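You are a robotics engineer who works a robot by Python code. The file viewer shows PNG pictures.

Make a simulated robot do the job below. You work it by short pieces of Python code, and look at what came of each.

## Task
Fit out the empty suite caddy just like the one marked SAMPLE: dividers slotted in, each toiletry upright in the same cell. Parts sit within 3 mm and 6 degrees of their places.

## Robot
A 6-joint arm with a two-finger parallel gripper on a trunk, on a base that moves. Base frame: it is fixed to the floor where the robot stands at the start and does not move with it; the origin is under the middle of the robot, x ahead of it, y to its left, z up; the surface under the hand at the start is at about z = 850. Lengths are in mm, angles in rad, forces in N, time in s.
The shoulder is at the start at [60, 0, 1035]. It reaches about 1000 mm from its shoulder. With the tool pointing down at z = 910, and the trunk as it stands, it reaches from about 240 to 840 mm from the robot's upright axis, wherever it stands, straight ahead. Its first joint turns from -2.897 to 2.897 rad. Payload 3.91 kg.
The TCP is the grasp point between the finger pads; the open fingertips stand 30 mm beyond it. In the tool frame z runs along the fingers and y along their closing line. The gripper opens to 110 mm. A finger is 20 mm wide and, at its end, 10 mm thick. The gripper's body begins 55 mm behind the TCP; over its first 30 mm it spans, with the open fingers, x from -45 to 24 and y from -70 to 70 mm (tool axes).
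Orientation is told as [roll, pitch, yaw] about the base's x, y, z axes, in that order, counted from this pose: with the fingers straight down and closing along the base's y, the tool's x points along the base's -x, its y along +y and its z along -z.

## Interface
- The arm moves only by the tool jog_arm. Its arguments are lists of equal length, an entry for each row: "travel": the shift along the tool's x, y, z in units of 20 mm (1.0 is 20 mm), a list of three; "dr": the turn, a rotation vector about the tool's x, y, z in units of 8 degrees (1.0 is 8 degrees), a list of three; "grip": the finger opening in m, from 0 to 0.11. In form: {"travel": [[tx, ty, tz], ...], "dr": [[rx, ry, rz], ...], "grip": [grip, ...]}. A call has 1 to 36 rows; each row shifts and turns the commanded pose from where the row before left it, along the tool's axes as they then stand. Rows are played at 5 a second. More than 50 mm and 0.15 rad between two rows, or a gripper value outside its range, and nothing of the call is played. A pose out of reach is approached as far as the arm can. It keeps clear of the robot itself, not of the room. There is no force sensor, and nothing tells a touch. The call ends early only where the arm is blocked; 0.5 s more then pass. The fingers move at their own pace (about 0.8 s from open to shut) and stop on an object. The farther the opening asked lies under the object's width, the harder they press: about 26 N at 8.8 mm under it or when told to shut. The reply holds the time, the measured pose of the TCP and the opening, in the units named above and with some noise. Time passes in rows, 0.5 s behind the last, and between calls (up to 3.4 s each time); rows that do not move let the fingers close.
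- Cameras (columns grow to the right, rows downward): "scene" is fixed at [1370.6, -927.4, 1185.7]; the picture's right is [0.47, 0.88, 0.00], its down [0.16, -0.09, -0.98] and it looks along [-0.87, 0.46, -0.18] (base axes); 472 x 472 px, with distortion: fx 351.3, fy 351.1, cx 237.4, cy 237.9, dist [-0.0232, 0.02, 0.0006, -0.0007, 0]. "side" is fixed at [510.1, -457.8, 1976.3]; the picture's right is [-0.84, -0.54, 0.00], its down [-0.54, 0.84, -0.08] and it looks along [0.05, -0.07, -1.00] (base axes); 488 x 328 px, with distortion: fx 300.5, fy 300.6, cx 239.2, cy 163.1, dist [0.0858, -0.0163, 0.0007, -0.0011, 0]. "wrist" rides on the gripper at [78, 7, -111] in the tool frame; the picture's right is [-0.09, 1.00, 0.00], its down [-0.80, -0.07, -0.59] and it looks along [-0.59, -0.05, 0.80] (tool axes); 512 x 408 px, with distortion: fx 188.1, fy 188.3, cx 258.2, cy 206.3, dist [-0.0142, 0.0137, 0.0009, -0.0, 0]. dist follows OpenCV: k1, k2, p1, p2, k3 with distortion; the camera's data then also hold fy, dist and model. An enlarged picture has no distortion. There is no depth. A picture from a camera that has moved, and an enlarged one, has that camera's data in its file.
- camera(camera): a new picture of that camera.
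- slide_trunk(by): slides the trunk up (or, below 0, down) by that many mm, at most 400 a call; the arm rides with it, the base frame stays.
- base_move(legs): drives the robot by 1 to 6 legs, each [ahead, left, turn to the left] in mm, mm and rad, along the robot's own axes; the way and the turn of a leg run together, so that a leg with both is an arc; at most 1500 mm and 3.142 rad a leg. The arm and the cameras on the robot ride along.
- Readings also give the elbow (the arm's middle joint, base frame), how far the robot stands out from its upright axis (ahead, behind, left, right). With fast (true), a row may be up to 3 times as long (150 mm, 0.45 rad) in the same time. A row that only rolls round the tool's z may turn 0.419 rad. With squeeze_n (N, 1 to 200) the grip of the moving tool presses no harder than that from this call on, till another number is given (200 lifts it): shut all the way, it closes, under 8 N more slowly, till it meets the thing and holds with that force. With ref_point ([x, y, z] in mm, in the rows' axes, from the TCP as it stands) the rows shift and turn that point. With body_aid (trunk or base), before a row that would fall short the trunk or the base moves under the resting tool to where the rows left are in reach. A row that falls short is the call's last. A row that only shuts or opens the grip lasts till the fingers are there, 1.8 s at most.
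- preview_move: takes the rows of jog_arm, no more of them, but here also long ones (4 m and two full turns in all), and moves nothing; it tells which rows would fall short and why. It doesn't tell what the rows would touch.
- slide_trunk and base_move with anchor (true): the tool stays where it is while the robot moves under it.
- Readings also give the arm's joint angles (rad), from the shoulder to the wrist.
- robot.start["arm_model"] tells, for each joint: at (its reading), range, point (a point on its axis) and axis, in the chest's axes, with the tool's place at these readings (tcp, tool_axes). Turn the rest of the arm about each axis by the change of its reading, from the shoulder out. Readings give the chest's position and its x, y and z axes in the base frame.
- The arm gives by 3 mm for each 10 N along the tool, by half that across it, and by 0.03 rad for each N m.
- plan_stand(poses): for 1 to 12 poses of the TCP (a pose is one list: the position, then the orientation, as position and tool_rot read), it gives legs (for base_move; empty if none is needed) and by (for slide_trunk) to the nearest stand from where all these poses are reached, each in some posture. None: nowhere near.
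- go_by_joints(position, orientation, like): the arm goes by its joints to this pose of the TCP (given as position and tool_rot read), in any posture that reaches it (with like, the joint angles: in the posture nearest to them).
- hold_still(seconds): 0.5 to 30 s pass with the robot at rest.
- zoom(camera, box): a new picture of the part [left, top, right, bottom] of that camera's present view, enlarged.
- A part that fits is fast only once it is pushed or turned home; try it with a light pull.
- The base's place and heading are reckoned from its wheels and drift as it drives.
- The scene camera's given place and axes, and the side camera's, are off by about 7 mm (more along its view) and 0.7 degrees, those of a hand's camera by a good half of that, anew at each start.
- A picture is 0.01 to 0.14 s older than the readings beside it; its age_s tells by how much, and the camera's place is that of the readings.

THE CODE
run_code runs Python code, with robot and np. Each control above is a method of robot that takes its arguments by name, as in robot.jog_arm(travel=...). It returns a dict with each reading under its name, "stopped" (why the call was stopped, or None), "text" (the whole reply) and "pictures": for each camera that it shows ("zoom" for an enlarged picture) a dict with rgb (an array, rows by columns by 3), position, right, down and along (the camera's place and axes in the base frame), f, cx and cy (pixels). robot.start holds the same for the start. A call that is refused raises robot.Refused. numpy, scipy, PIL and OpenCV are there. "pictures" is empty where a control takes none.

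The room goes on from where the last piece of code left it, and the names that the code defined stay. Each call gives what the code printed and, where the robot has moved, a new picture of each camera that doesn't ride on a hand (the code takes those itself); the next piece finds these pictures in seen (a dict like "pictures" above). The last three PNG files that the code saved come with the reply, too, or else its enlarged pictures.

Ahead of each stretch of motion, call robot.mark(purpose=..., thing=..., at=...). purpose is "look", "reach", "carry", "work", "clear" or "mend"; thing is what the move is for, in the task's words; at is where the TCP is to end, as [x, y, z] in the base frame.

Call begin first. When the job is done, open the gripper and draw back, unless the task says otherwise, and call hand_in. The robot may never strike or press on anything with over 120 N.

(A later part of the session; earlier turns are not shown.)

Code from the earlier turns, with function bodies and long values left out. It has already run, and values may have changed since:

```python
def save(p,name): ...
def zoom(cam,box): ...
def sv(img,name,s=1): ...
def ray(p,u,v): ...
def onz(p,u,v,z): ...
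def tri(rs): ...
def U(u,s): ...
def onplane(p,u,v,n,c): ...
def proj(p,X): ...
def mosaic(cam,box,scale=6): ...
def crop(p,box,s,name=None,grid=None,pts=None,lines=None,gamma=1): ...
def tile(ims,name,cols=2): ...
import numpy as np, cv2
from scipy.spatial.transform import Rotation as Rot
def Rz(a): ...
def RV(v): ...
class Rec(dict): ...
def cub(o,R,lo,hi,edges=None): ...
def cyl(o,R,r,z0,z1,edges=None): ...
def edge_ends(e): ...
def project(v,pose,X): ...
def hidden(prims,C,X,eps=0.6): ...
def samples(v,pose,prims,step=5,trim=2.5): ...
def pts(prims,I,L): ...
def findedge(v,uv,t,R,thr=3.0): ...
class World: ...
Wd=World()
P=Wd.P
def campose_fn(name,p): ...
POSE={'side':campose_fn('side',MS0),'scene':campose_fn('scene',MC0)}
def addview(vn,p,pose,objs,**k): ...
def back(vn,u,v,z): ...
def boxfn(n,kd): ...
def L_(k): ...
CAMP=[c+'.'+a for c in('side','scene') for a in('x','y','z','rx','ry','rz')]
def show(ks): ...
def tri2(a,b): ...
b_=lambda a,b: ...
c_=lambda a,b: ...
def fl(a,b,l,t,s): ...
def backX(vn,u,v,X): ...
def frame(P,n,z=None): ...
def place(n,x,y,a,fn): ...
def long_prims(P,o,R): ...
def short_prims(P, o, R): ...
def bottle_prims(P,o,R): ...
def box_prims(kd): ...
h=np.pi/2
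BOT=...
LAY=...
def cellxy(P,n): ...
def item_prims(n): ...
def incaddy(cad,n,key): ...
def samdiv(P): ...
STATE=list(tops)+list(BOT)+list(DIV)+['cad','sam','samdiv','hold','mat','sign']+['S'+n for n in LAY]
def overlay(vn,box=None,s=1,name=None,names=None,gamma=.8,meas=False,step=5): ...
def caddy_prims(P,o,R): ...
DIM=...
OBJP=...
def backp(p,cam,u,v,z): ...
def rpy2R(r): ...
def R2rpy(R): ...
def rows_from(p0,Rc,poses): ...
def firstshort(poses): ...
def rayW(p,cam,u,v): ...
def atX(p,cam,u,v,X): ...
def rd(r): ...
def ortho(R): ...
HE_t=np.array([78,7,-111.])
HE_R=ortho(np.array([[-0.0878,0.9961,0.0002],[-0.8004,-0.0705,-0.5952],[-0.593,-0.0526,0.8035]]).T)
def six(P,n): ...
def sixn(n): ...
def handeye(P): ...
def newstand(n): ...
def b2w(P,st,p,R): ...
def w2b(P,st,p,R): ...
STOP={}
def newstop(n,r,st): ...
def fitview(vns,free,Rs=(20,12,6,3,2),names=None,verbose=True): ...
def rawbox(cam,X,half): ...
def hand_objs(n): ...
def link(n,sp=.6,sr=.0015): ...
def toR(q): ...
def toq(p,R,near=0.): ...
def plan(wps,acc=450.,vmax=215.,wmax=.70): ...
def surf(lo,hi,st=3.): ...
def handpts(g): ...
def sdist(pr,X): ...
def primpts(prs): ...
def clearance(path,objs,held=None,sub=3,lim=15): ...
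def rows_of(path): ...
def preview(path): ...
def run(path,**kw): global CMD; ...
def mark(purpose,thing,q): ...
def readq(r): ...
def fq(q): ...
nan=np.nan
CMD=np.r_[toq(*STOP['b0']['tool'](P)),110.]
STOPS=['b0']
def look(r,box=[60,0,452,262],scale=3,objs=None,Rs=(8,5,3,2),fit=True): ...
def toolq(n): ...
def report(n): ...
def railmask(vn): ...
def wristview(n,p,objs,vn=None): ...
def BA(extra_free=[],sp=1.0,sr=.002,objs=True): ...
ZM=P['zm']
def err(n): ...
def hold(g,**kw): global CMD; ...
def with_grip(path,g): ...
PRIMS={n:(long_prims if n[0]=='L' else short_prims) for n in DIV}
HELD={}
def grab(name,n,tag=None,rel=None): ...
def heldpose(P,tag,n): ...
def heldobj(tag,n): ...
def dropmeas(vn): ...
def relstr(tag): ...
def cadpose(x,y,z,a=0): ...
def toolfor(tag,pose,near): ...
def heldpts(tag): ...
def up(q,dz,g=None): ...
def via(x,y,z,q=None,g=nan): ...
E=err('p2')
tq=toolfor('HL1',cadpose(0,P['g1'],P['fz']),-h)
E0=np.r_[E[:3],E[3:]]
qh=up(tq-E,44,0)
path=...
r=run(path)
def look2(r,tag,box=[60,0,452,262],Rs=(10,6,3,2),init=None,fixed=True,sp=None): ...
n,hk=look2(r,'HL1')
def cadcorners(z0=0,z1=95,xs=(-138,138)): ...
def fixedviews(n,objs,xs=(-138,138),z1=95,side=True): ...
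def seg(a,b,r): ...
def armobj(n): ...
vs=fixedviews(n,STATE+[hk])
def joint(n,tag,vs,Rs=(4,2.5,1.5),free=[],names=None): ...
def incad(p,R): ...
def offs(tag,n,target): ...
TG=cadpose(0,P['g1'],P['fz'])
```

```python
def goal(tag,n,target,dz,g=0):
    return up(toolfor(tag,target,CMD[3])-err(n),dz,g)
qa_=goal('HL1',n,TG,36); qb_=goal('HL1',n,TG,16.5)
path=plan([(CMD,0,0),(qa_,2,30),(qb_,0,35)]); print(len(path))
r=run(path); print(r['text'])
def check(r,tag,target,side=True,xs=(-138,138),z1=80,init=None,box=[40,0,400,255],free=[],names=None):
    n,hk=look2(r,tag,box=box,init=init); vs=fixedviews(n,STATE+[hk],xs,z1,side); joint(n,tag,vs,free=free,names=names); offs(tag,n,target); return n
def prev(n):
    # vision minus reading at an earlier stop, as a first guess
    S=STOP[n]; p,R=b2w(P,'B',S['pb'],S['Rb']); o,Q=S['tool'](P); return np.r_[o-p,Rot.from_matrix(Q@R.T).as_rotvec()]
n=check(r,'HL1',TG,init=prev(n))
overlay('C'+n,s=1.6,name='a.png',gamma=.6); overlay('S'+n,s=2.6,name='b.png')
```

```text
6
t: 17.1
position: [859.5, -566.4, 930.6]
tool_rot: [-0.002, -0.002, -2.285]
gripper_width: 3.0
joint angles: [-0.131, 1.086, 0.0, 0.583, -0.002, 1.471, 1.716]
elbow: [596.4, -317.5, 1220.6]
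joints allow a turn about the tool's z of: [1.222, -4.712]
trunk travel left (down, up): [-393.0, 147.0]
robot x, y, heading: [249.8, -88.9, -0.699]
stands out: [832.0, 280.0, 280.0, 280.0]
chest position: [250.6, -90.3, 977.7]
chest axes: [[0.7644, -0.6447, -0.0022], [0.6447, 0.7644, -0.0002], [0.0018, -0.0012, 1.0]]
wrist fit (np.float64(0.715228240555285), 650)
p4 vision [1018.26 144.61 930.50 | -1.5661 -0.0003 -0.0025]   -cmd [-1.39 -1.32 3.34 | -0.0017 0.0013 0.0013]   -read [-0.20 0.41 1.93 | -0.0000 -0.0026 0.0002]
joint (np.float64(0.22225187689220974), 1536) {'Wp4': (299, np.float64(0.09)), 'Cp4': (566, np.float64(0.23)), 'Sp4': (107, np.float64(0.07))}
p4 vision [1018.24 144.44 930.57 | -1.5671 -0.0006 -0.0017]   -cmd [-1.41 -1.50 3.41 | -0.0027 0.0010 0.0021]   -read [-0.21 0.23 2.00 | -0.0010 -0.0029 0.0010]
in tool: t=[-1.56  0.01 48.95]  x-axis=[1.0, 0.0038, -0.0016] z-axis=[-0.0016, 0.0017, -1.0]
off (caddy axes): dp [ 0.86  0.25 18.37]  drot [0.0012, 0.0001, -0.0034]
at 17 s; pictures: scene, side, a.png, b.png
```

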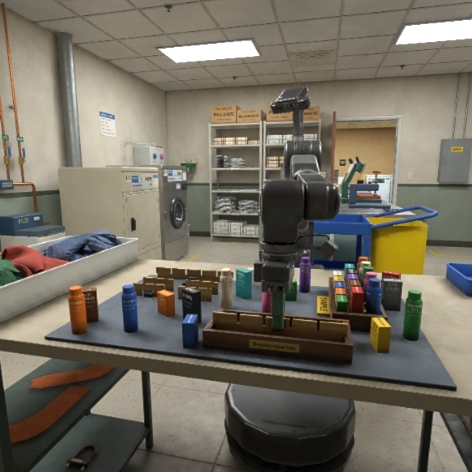

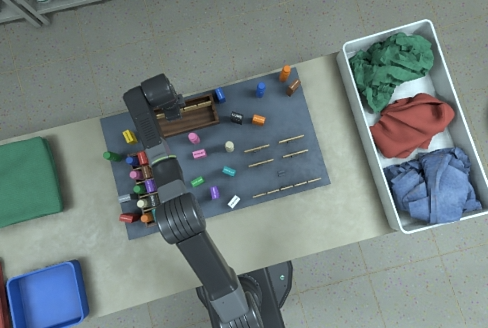

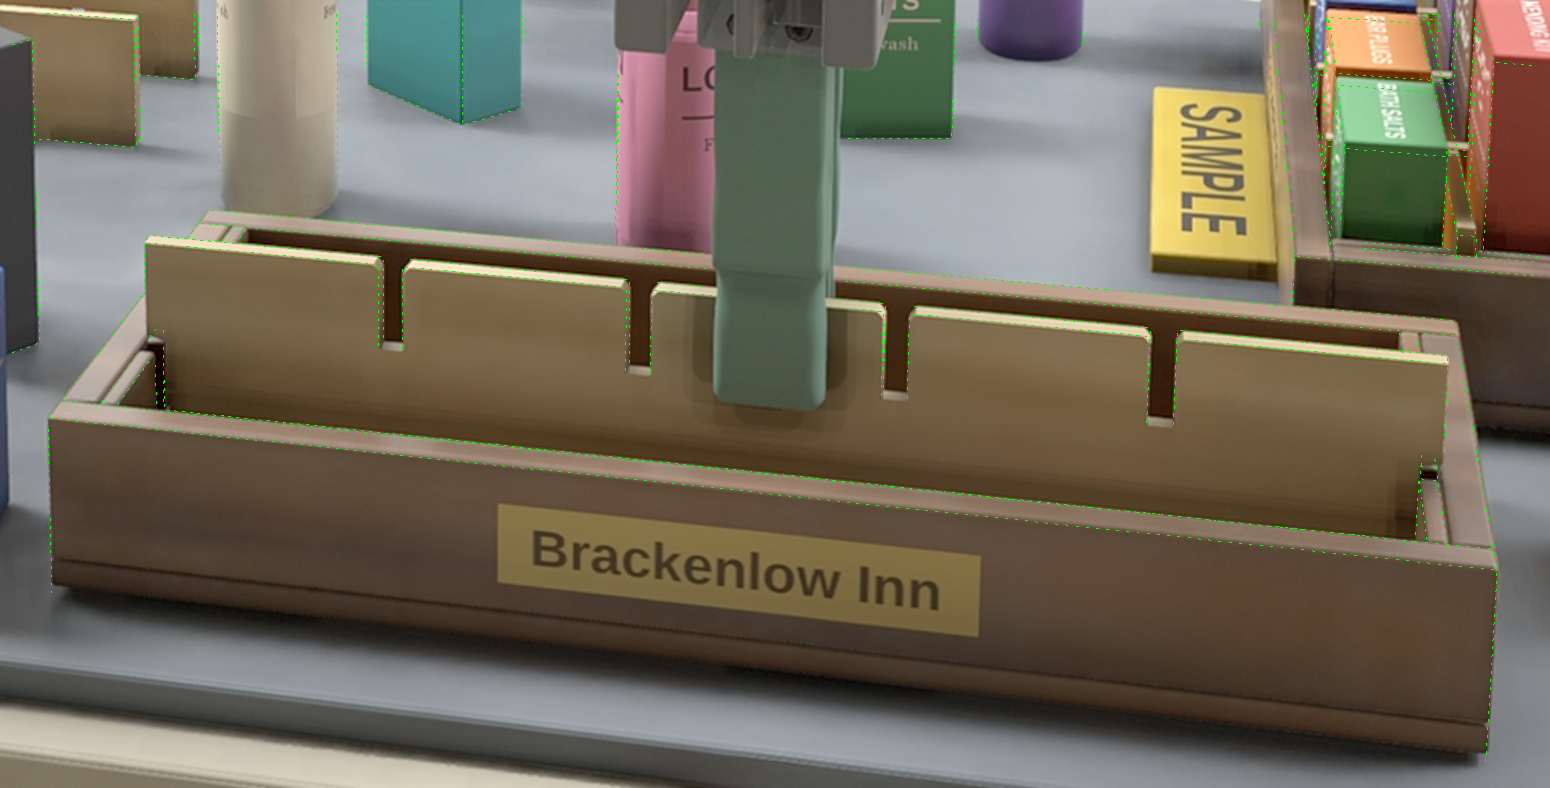

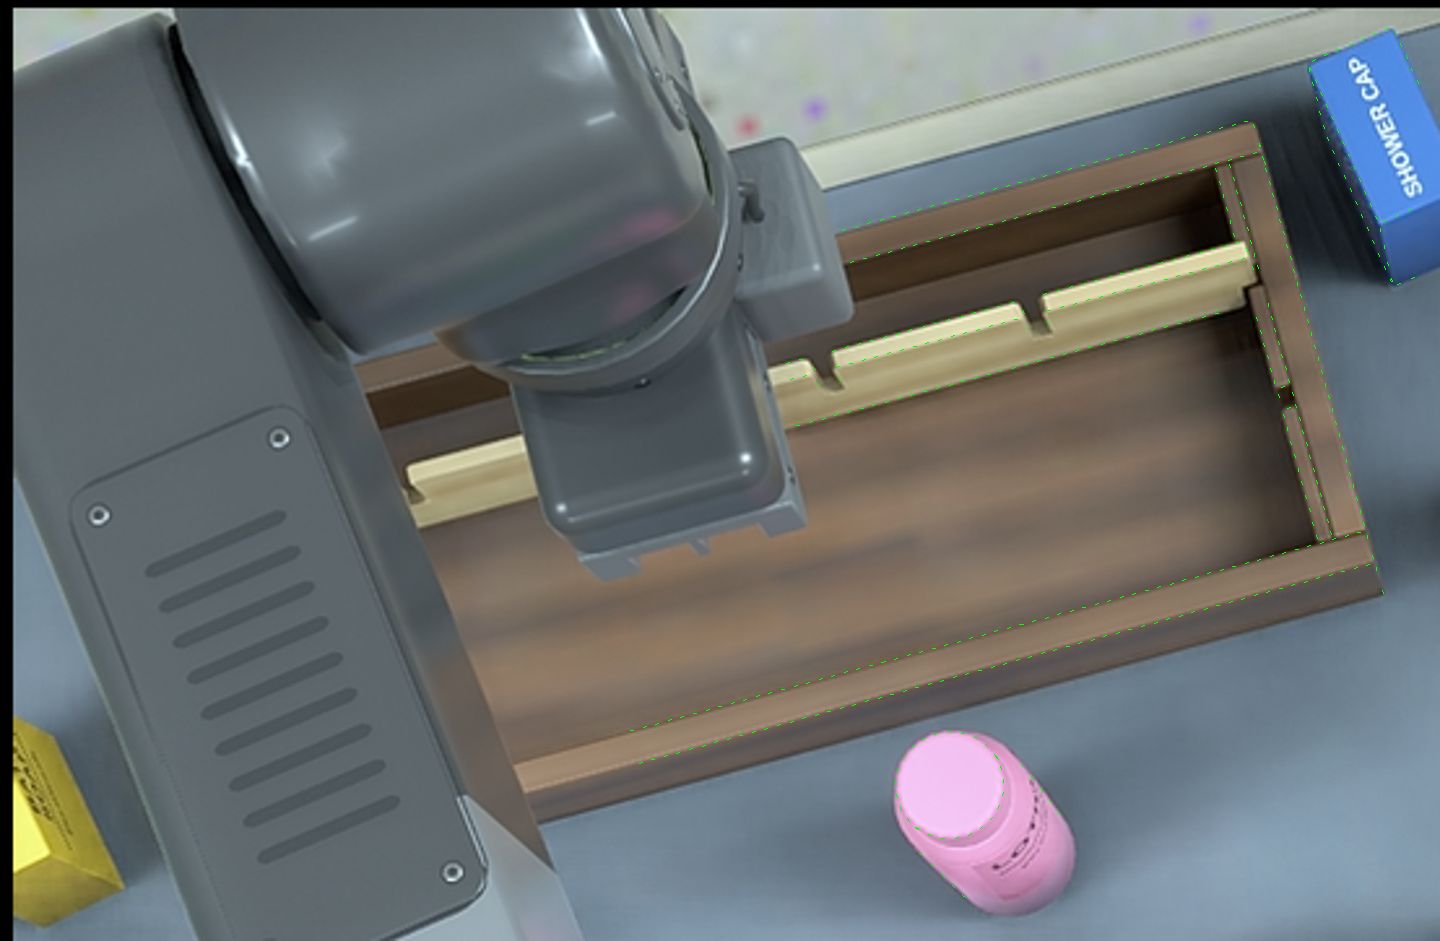

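```python
AM=robot.start['arm_model']
def fk(qj):
    p=np.array(AM['tcp'],float); R=np.array(AM['tool_axes'],float).T
    for j in range(6,-1,-1):
        ax=np.array(AM['axis'][j],float)
        if not ax.any(): continue
        M=RV(ax/np.linalg.norm(ax)*(qj[j]-AM['at'][j])); c=np.array(AM['point'][j]); p=c+M@(p-c); R=M@R
    return p,ortho(R)
def diag(n):
    S=STOP[n]; q=toolq(n); cp,cR=S['camb']; Rb=cR@HE_R.T; pb=cp-Rb@HE_t
    qc=toq(*b2w(P,'B',pb,Rb),q[3]); qr=toq(*b2w(P,'B',S['pb'],S['Rb']),q[3])
    p,R=fk(S['r']['joint angles']); C=ortho(np.array(S['r']['chest axes']).T); qk=toq(*b2w(P,'B',np.array(S['r']['chest position'])+C@p,C@R),q[3])
    print(n,'v-cam',fq(q-qc),'v-read',fq(q-qr),'v-fk',fq(q-qk),'v-cmd',fq(q-S['cmd'][:6]) if 'cmd' in S else '')
for k in STOPS: diag(k)
```

```text
b0 v-cam [-0.15 0.52 -0.21 | 0.0022 0.0002 -0.0011] v-read [-0.16 1.02 0.09 | -0.0003 -0.0000 -0.0001] v-fk [0.97 1.16 -0.62 | 0.0004 0.0008 0.0013] v-cmd 
p1 v-cam [0.89 -0.24 -0.74 | 0.0014 0.0008 -0.0004] v-read [0.16 -1.04 -0.10 | -0.0004 0.0003 0.0003] v-fk [0.77 -0.42 -1.17 | -0.0003 0.0020 0.0010] v-cmd [-0.76 -2.89 -0.63 | -0.0017 -0.0013 0.0046]
p2 v-cam [-0.43 -0.01 0.03 | 0.0006 0.0006 0.0008] v-read [-0.42 1.26 1.98 | 0.0002 -0.0003 0.0002] v-fk [0.88 0.51 0.34 | 0.0018 0.0005 0.0012] v-cmd [-1.49 -1.47 1.42 | 0.0007 -0.0013 0.0041]
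p3 v-cam [-0.58 0.12 0.41 | -0.0005 -0.0009 -0.0004] v-read [0.12 0.70 2.01 | -0.0018 -0.0022 0.0005] v-fk [0.46 2.18 -0.79 | -0.0012 0.0007 0.0002] v-cmd [-1.32 -2.42 1.35 | -0.0023 0.0001 0.0026]
p4 v-cam [0.19 -1.04 1.74 | -0.0010 -0.0025 -0.0005] v-read [-0.21 0.23 2.00 | -0.0010 -0.0029 0.0010] v-fk [0.06 1.11 0.89 | -0.0005 -0.0002 0.0007] v-cmd [-1.41 -1.50 3.41 | -0.0027 0.0010 0.0021]
at 17 s; pictures: none, as the robot has not moved
```

```python
def around(vn,X,half,s,gamma=.6,ov=False):
    V=Wd.view[vn]; u,v=project(V,V['pose'](P),np.atleast_2d(X))[0]; b=[u-half,v-half,u+half,v+half]
    return overlay(vn,b,s,gamma=gamma,step=3) if ov else crop(V,b,s,gamma=gamma)
def ends(n,g,name):
    a=cadpose(-126,g,38)[0]; b=cadpose(126,g,38)[0]
    tile([around('C'+n,a,40,6),around('C'+n,b,40,6),around('S'+n,a,24,10),around('C'+n,a,40,6,ov=True),around('C'+n,b,40,6,ov=True),around('S'+n,a,24,10,ov=True)],name,3)
ends(n,P['g1'],'a.png')
```

```text
at 17 s; pictures: a.png
```

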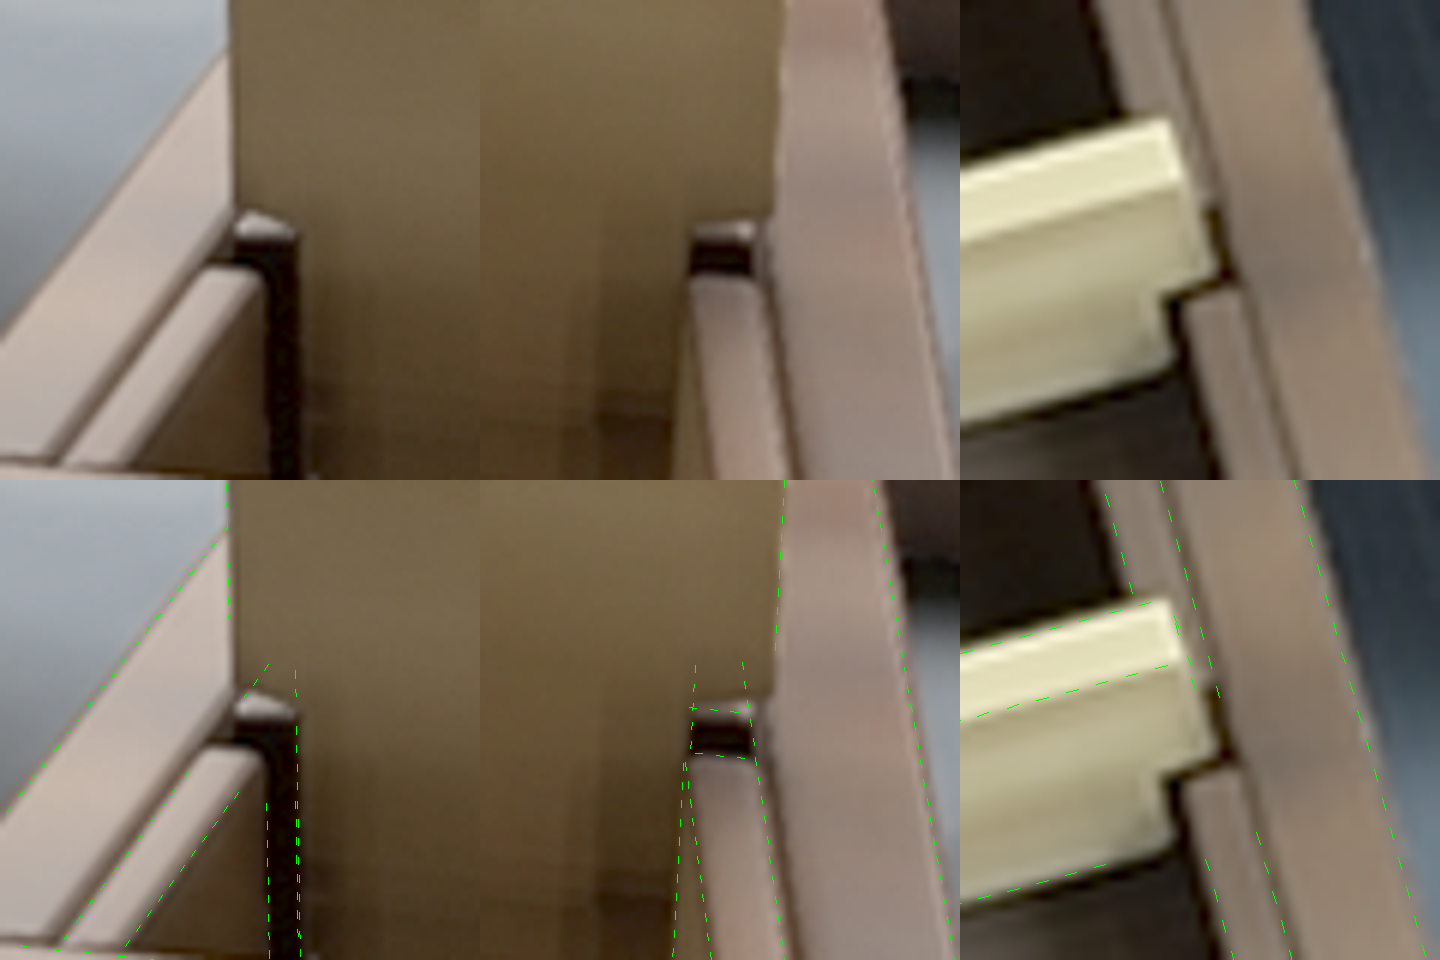

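```python
qa_=goal('HL1',n,TG,17); qb_=goal('HL1',n,TG,0)
path=plan([(CMD,0,0),(qa_,.5,6),(qb_,0,22)]); print(len(path))
r=run(path); print(r['text'][:120])
n=check(r,'HL1',TG,init=prev(n),z1=60)
overlay('C'+n,s=1.6,name='a.png',gamma=.6); ends(n,P['g1'],'b.png')
```

```text
7
t: 18.5
position: [859.6, -566.7, 914.8]
tool_rot: [0.003, -0.002, -2.282]
gripper_width: 3.0
joint angles: [-0.131, 1.1
wrist fit (np.float64(0.42114502734221276), 529)
p5 vision [1018.87 144.19 913.92 | -1.5626 -0.0058 0.0004]   -cmd [-0.96 -0.88 5.13 | -0.0016 -0.0030 0.0041]   -read [0.15 0.16 1.22 | 0.0005 -0.0032 0.0030]
joint (np.float64(0.1876490793143169), 1274) {'Wp5': (297, np.float64(0.1)), 'Cp5': (388, np.float64(0.27)), 'Sp5': (97, np.float64(0.14))}
p5 vision [1018.88 144.03 914.03 | -1.5634 -0.0063 0.0011]   -cmd [-0.96 -1.04 5.23 | -0.0024 -0.0035 0.0048]   -read [0.16 -0.01 1.33 | -0.0004 -0.0037 0.0038]
in tool: t=[-1.72 -0.03 49.27]  x-axis=[1.0, 0.0045, 0.0019] z-axis=[0.0018, 0.003, -1.0]
off (caddy axes): dp [ 0.43 -0.63  1.5 ]  drot [-0.0033, 0.0007, -0.0004]
at 19 s; pictures: scene, side, a.png, b.png
```

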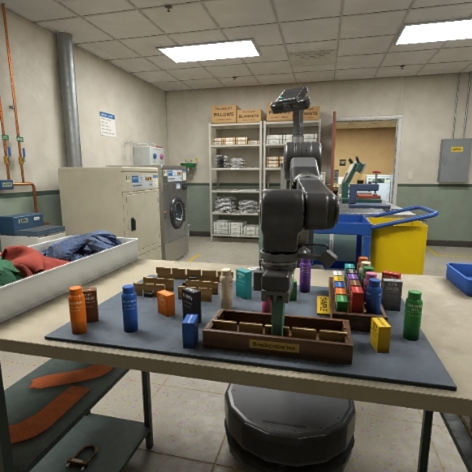

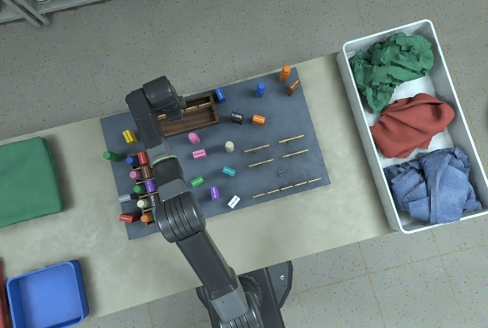

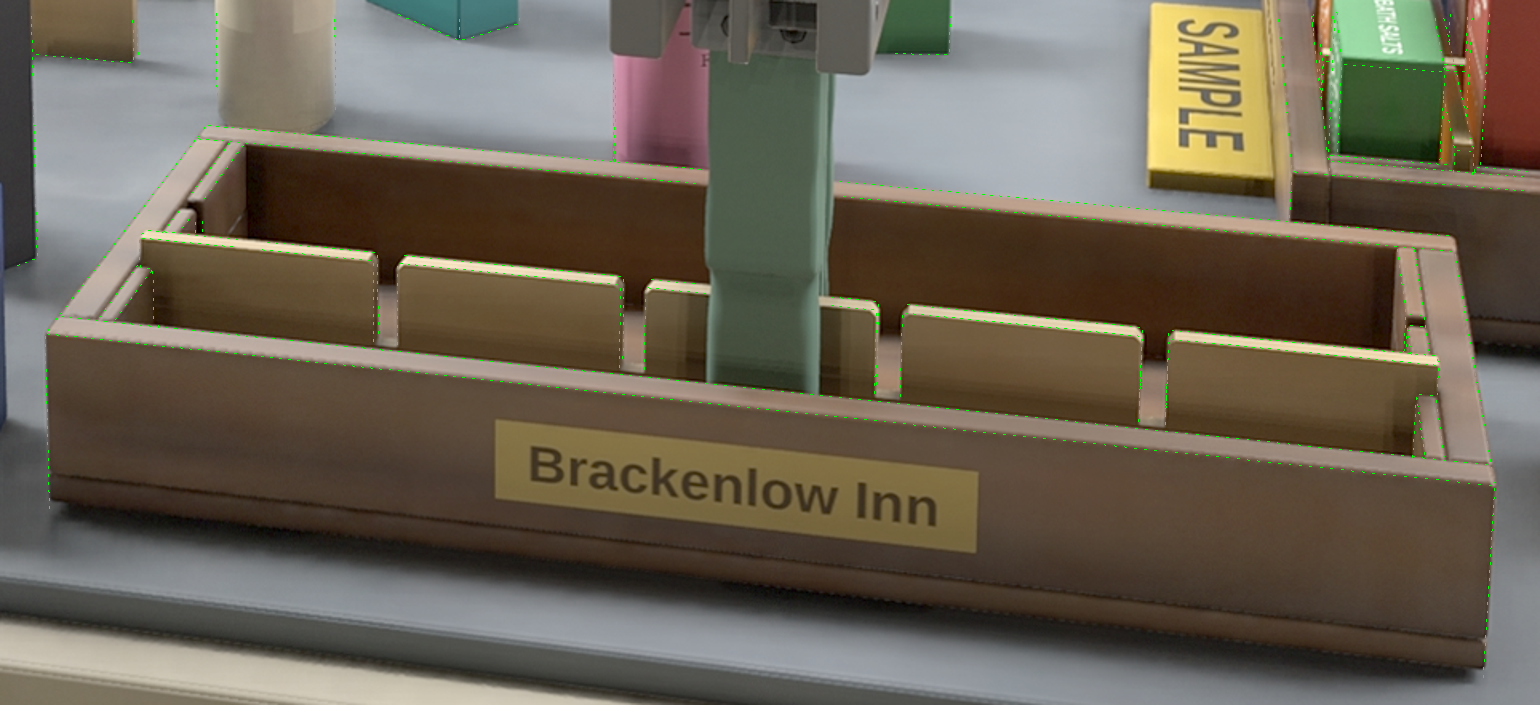

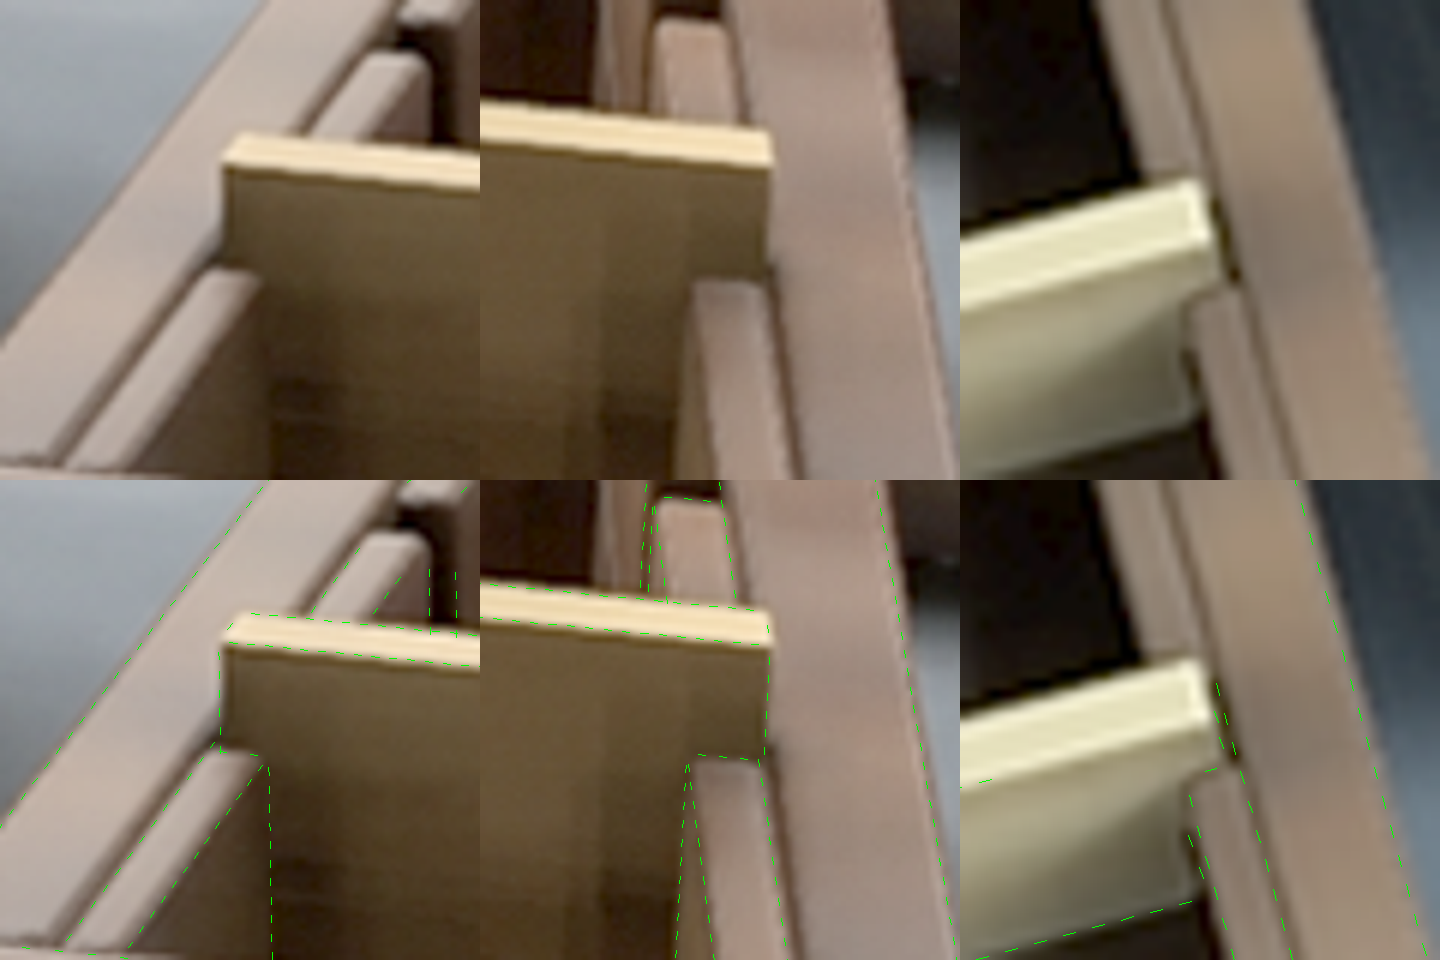

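```python
mark('work','long divider',toolfor('HL1',TG,-h))
q=CMD.copy(); q[2]-=6; q[:2]+=[-.3,-.2]
path=plan([(CMD,0,0),(q,0,12)]); r=run(path); print(len(path),r['text'][:120])
n=check(r,'HL1',TG,init=prev(n),z1=60); ends(n,P['g1'],'b.png')
```

```text
5 t: 19.5
position: [859.5, -566.8, 914.7]
tool_rot: [0.008, -0.003, -2.282]
gripper_width: 3.0
joint angles: [-0.129, 1.1
wrist fit (np.float64(0.7246870675441228), 527)
p6 vision [1018.96 144.01 913.66 | -1.5635 -0.0079 -0.0018]   -cmd [-0.57 -0.86 10.86 | -0.0025 -0.0051 0.0019]   -read [0.25 0.11 1.06 | -0.0004 -0.0003 0.0019]
joint (np.float64(0.1721062967211207), 1180) {'Wp6': (296, np.float64(0.06)), 'Cp6': (380, np.float64(0.26)), 'Sp6': (95, np.float64(0.09))}
p6 vision [1018.98 143.89 913.78 | -1.5644 -0.0086 -0.0023]   -cmd [-0.55 -0.98 10.99 | -0.0035 -0.0059 0.0015]   -read [0.27 -0.01 1.18 | -0.0014 -0.0010 0.0014]
in tool: t=[-1.51 -0.05 49.08]  x-axis=[1.0, 0.0052, -0.0024] z-axis=[-0.0025, 0.0035, -1.0]
off (caddy axes): dp [ 0.33 -0.83  1.45]  drot [-0.0051, -0.0002, -0.0021]
at 20 s; pictures: scene, side, b.png
```

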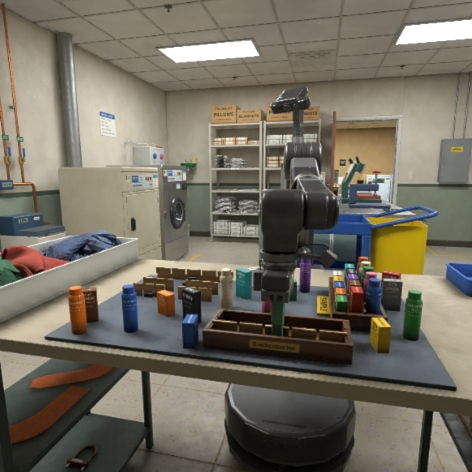

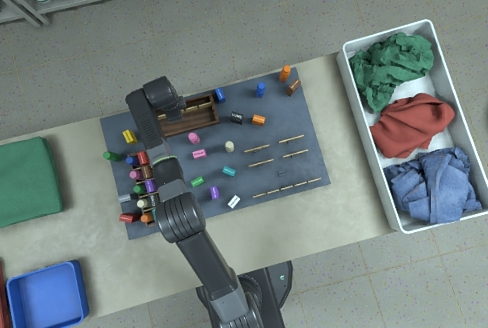

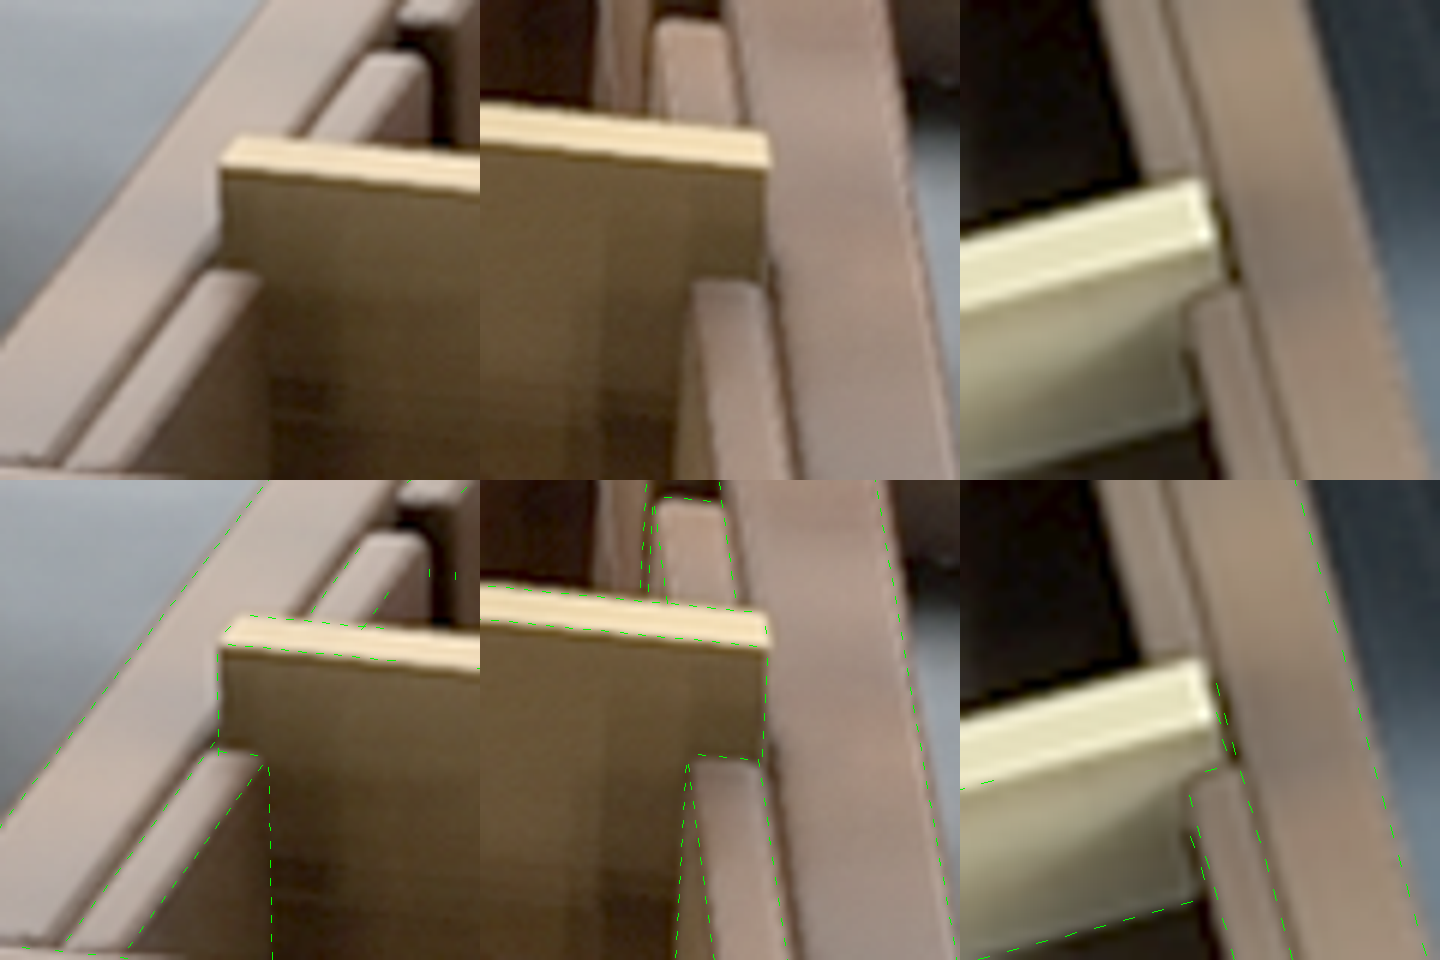

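```python
Wd.par('dzL',7,2); Wd.par('dzS',7,2)
def samdiv(P):
    o,R=frame(P,'sam'); pr=[]
    for g in('g1','g2'): pr+=long_prims(P,o+R@[0,P[g],P['dzL']],R)
    for k in(-1.5,-.5,.5,1.5): pr+=short_prims(P,o+R@[k*P['pit'],0,P['dzS']],R@Rz(h))
    return pr
Wd.obj['samdiv']=samdiv
for R_ in (5,3,2):
    for vn in('C0','S0','Wa0','Wb0'): Wd.measure(vn,R_,names=['samdiv'])
    print(Wd.solve(['dzL','dzS'],[k for k in Wd.meas if k[1]=='samdiv'],c=.6)); show(['dzL','dzS','fz'])
sp_=lambda x,y,z:frame(P,'sam')[0]+frame(P,'sam')[1]@np.array([x,y,z])
tile([around('C0',sp_(126,-4,40),70,4.5),around('C0',sp_(126,-4,40),70,4.5,ov=True),around('Wa0',sp_(-126,-4,40),70,4.5),around('Wa0',sp_(-126,-4,40),70,4.5,ov=True)],'a.png')
```

```text
(np.float64(0.2547273554706579), 896)
dzL=6.50  dzS=6.88  fz=6.34
(np.float64(0.2158655784664276), 882)
dzL=6.42  dzS=6.86  fz=6.34
(np.float64(0.21358424509786073), 863)
dzL=6.41  dzS=6.83  fz=6.34
at 20 s; pictures: a.png
```

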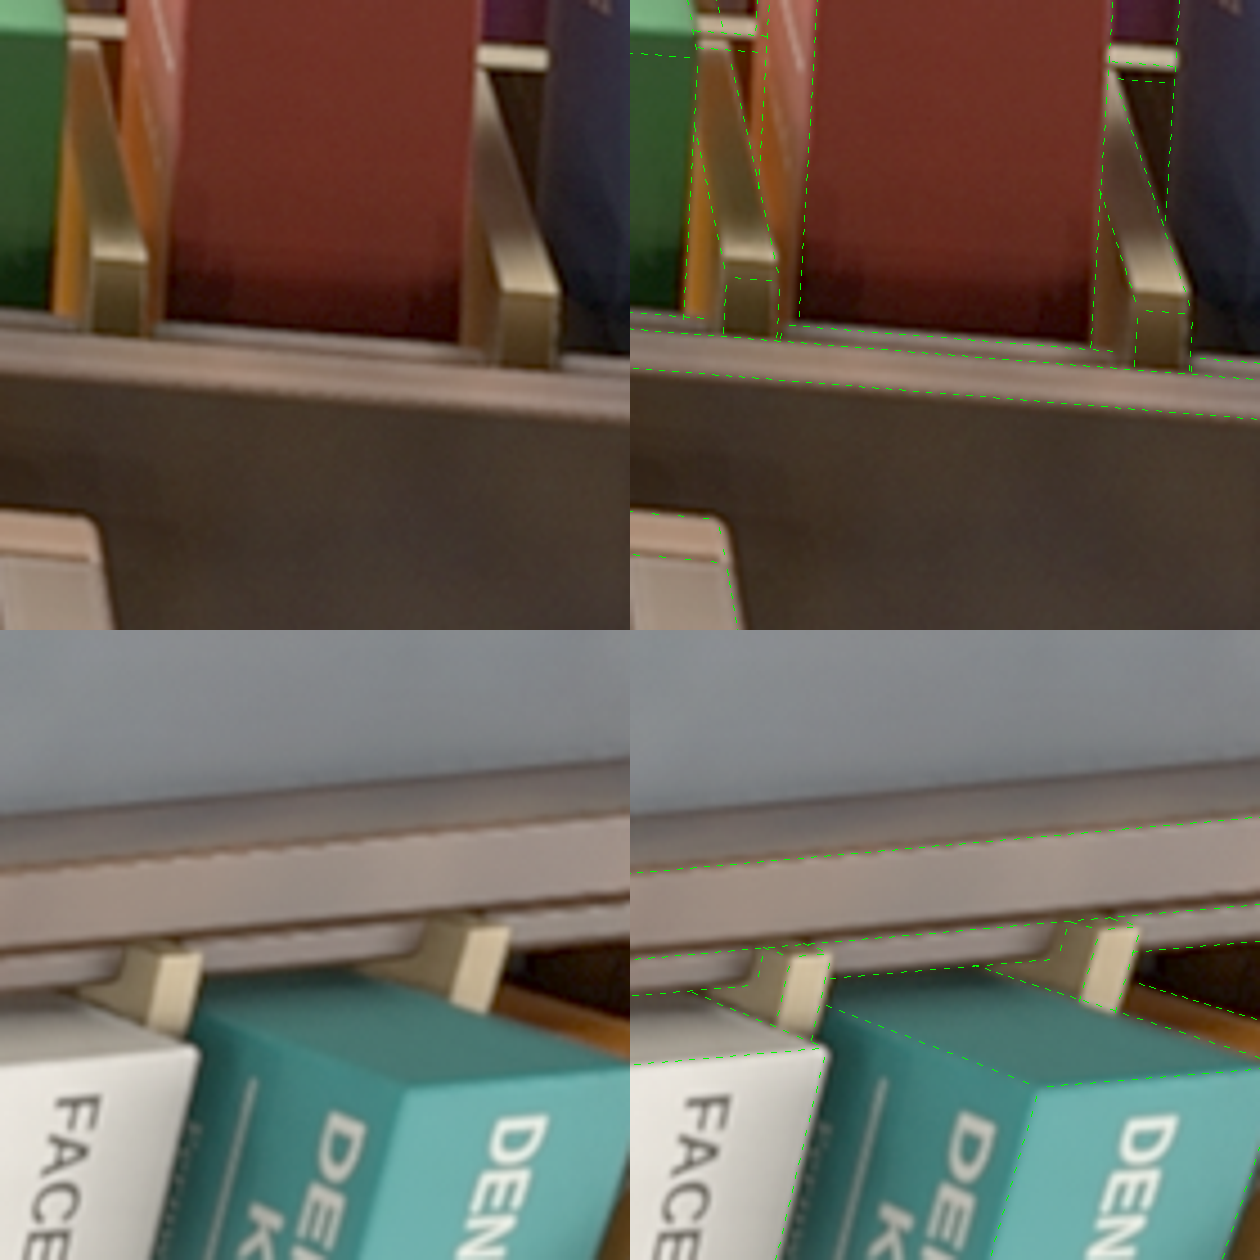

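```python
for k in('fz','dzL','dzS'): Wd.par(k,7.8,1.5)
SN=['S'+n_ for n_ in LAY]+['samdiv']
SP=['S'+n_+'.'+a for n_ in LAY for a in ('xy' if n_ in BOT else 'xya')]
for R_ in (2.5,2,1.5):
    for vn in('C0','S0','Wa0','Wb0'): Wd.measure(vn,R_,names=SN)
    print(Wd.solve(['dzL','dzS','fz']+SP,[k for k in Wd.meas if k[1] in SN],c=.6)); show(['dzL','dzS','fz'])
def BA(extra_free=[],sp=1.2,sr=.002):
    stops=['a0']+STOPS
    fr=CAMP+[k for k in DIM if k!='zm']+['dzL','dzS']+[k for k in OBJP if not k.startswith('cad.')]+sixn('he')+sixn('A')+sixn('B')+['scale','f0','ft','fk','fx']+[k for n in stops for k in sixn(n)]+list(extra_free)
    out=Wd.solve(fr,c=.5,it=3,extra=[link(n,sp,sr) for n in stops]); print('BA',out)
    show(sixn('he')); show(sixn('B')+['scale'])
# the held divider shifted in the fingers on contact: leave those stops out
for k in [k for k in Wd.meas if k[1].startswith('H') and not k[1].endswith('p6')]: del Wd.meas[k]
for it in range(2):
    BA(sixn('HL1'))
    for vn in('S0','C0','Wa0','Wb0','Wp1'): Wd.measure(vn,1.5)
show(CAMP); show(DIM+['dzL','dzS'])
for n_ in LAY: print(n_,round(P['S'+n_+'.x'],2),round(P['S'+n_+'.y'],2),np.degrees(P['S'+n_+'.a']).round(2),end=' | ')
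print(); TG=cadpose(0,P['g1'],P['dzL']); offs('HL1','p6',TG)
tile([around('C0',sp_(126,-4,40),70,4.5,ov=True),around('Wa0',sp_(-126,-4,40),70,4.5,ov=True)],'a.png')
```

```text
(np.float64(0.40859135536353386), 4152)
dzL=6.61  dzS=7.86  fz=7.92
(np.float64(0.37991797403696537), 4138)
dzL=6.43  dzS=7.99  fz=7.94
(np.float64(0.3611703290275399), 4041)
dzL=6.42  dzS=8.03  fz=7.97
BA (np.float64(0.22226642859473467), 21727)
he.x=1.59  he.y=3.19  he.z=5.09  he.rx=0.0064  he.ry=0.0033  he.rz=-0.0015
B.x=-1.60  B.y=-3.72  B.z=-0.51  B.rx=0.0003  B.ry=-0.0010  B.rz=-0.0101  scale=0.0038
BA (np.float64(0.2204162678956452), 21993)
he.x=1.60  he.y=3.15  he.z=5.09  he.rx=0.0061  he.ry=0.0032  he.rz=-0.0015
B.x=-1.62  B.y=-3.76  B.z=-0.47  B.rx=0.0005  B.ry=-0.0007  B.rz=-0.0100  scale=0.0040
side.x=0.57  side.y=0.78  side.z=1.33  side.rx=0.0015  side.ry=-0.0041  side.rz=0.0018  scene.x=-0.44  scene.y=-0.41  scene.z=-1.45  scene.rx=-0.0045  scene.ry=0.0017  scene.rz=0.0020
zm=856.92  sL=41.98  sW=21.75  sH=51.81  tL=41.90  tW=21.69  tH=73.96  cL=270.37  cW=110.52  cH=37.66  wall=7.78  lin=3.48  g1=-19.03  g2=11.26  gw=5.11  dT=3.99  dH=35.86  lL=254.28  pit=50.30  slw=4.95  hL=93.03  h1=-19.18  h2=10.90  bR=15.24  bH=97.74  cR=11.90  fz=8.14  dzL=7.74  dzS=8.22
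face -0.01 0.02 -0.01 | bsoap -0.05 -0.03 0.19 | shower -0.02 -0.02 0.19 | ear -0.16 -0.01 0.11 | salts -0.17 0.01 0.13 | dental 0.0 -0.16 0.22 | comb -0.0 -0.13 0.39 | vanity -0.05 -0.19 0.11 | shoe -0.12 -0.14 0.27 | mend -0.24 -0.17 0.18 | orange 0.01 -0.34 0.0 | cream -0.09 -0.32 0.0 | green 0.06 -0.25 0.0 | pink -0.14 -0.31 0.0 | blue -0.18 -0.2 0.0 | 
off (caddy axes): dp [ 0.31 -0.62  0.18]  drot [-0.0062, 0.0001, -0.0017]
at 20 s; pictures: a.png
```

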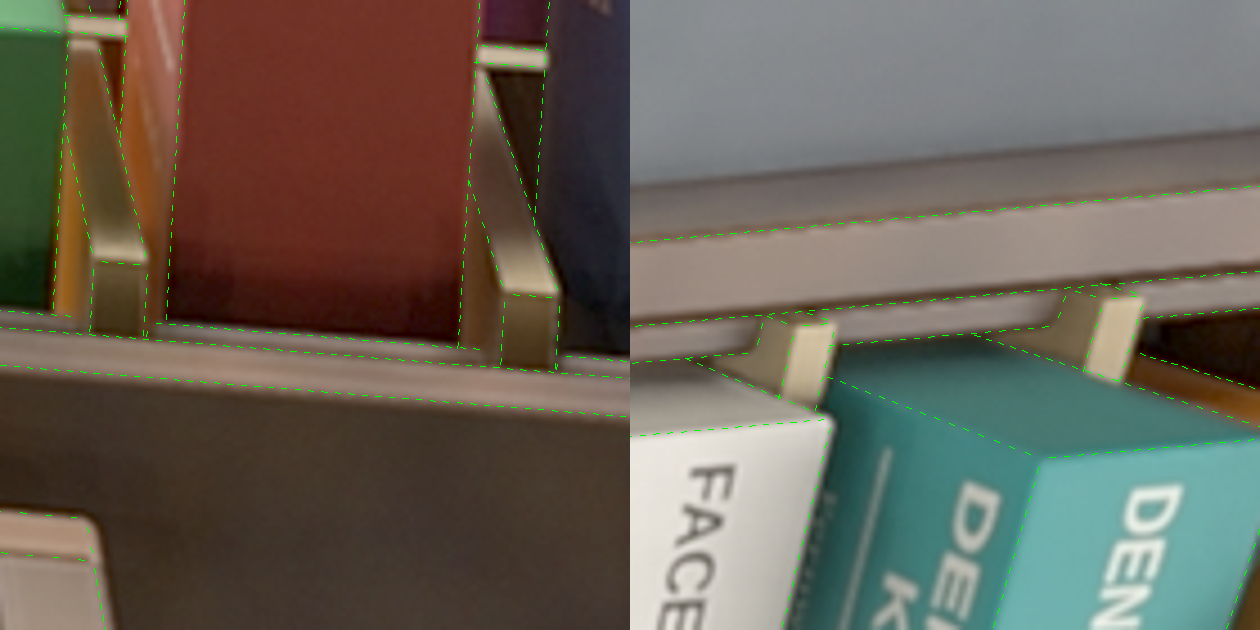

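```python
q=CMD.copy(); q[2]+=13.5
path=plan([(CMD,0,0),(q,0,25)]); r=run(path); print(len(path),r['text'][:120])
n=check(r,'HL1',TG,init=prev('p6'),z1=60); ends(n,P['g1'],'b.png')
```

```text
5 t: 20.7
position: [858.6, -567.9, 919.3]
tool_rot: [0.005, -0.003, -2.282]
gripper_width: 3.0
joint angles: [-0.129, 1.0
wrist fit (np.float64(0.4374128937764241), 590)
p7 vision [1018.58 143.10 916.77 | -1.5627 -0.0056 -0.0011]   -cmd [-0.96 -1.76 0.48 | -0.0017 -0.0028 0.0026]   -read [-0.12 0.51 -2.08 | 0.0015 0.0002 0.0014]
joint (np.float64(0.21214531514976956), 1318) {'Wp7': (298, np.float64(0.08)), 'Cp7': (391, np.float64(0.27)), 'Sp7': (98, np.float64(0.08))}
p7 vision [1018.56 143.02 916.73 | -1.5630 -0.0053 -0.0002]   -cmd [-0.98 -1.85 0.44 | -0.0020 -0.0025 0.0035]   -read [-0.14 0.42 -2.11 | 0.0013 0.0004 0.0023]
in tool: t=[-1.66 -0.04 49.27]  x-axis=[1.0, 0.0033, -0.0003] z-axis=[-0.0003, 0.0008, -1.0]
off (caddy axes): dp [-0.59 -0.08  2.8 ]  drot [-0.0045, -0.0001, 0.0012]
at 21 s; pictures: scene, side, b.png
```

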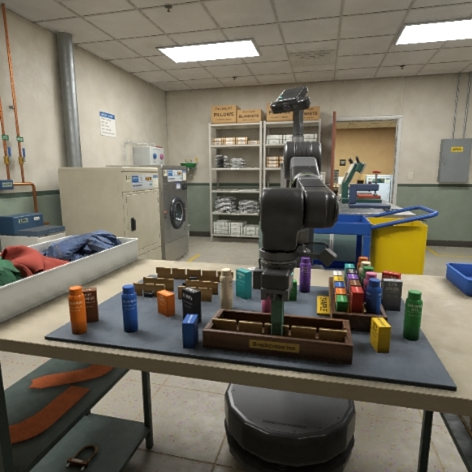

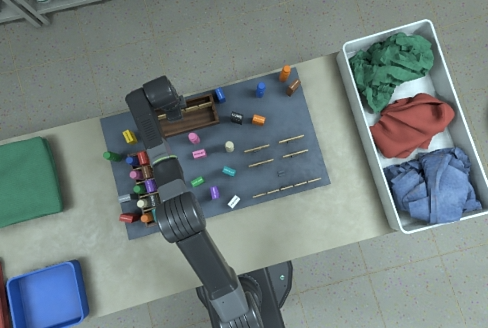

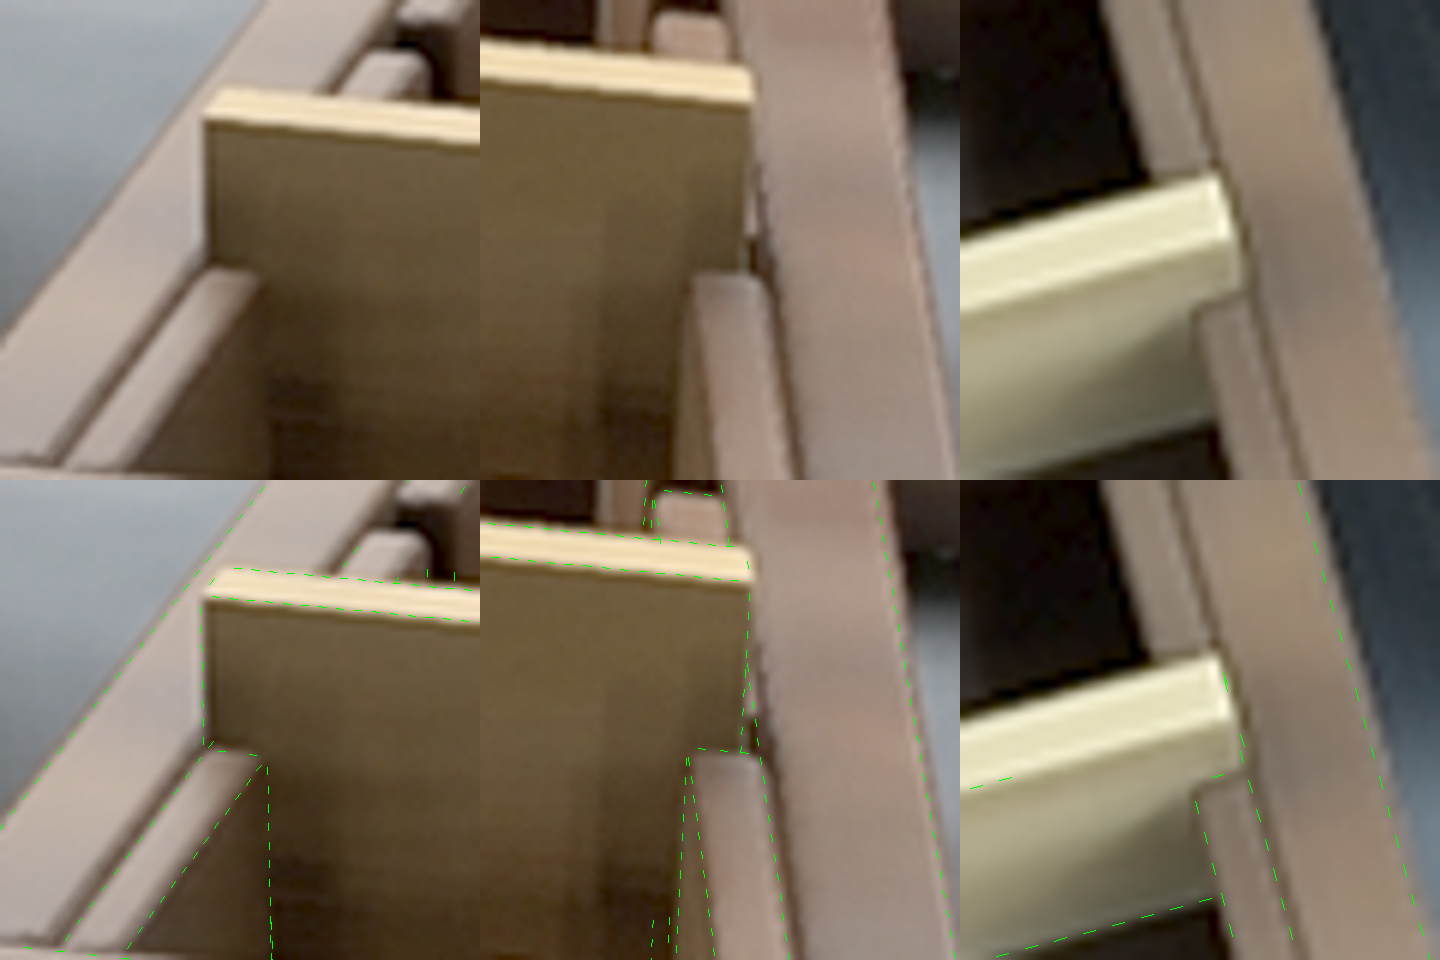

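```python
q=CMD.copy(); q[2]-=7.5; q[1]+=.3
path=plan([(CMD,0,0),(q,0,20)]); r=run(with_grip(path,14)); print(r['text'][:120])
# record the divider in the caddy
def putobj(name,target,tag=None):
    tag=tag or 'N'+name; p,R=incad(*target)
    for a in 'xyz': Wd.par(tag+'.'+a,0,2); Wd.par(tag+'.r'+a,0,.03)
    def fn(P):
        o,Q=frame(P,'cad'); t,M=six(P,tag); return PRIMS[name](P,o+Q@(p+t),Q@M@R)
    Wd.obj[tag]=fn; STATE.append(tag); return tag
putobj('L1',TG)
E=err('p2'); tq=np.array([P['L2.x'],P['L2.y'],ZM+47,P['L2.a']-np.pi,0,0]); q2=np.r_[tq-E,20]
mark('clear','long divider',up(CMD,90))
path=plan([(CMD,0,0),(up(CMD,35),15,120),(via(CMD[0]-10,CMD[1]-10,ZM+155,None,20),60,215),(via(q2[0]+20,q2[1]+20,ZM+155,q2,20),70,215),(up(q2,28),12,200),(q2,0,70)])
print(len(path),clearance(path+np.r_[E,0],STATE,lim=20),preview(path))
```

```text
t: 22.0
position: [858.3, -567.3, 911.5]
tool_rot: [0.003, -0.005, -2.282]
gripper_width: 13.7
joint angles: [-0.129, 1.
20 {('hand', 'NL1'): (4.2, 1.3), ('hand', 'hold'): (5.5, 19.0), ('hand', 'L2'): (8.0, 17.7), ('hand', 'cad'): (11.1, 1.0), ('hand', 'mat'): (17.0, 19.0)} every row is in reach
at 22 s; pictures: scene, side
```

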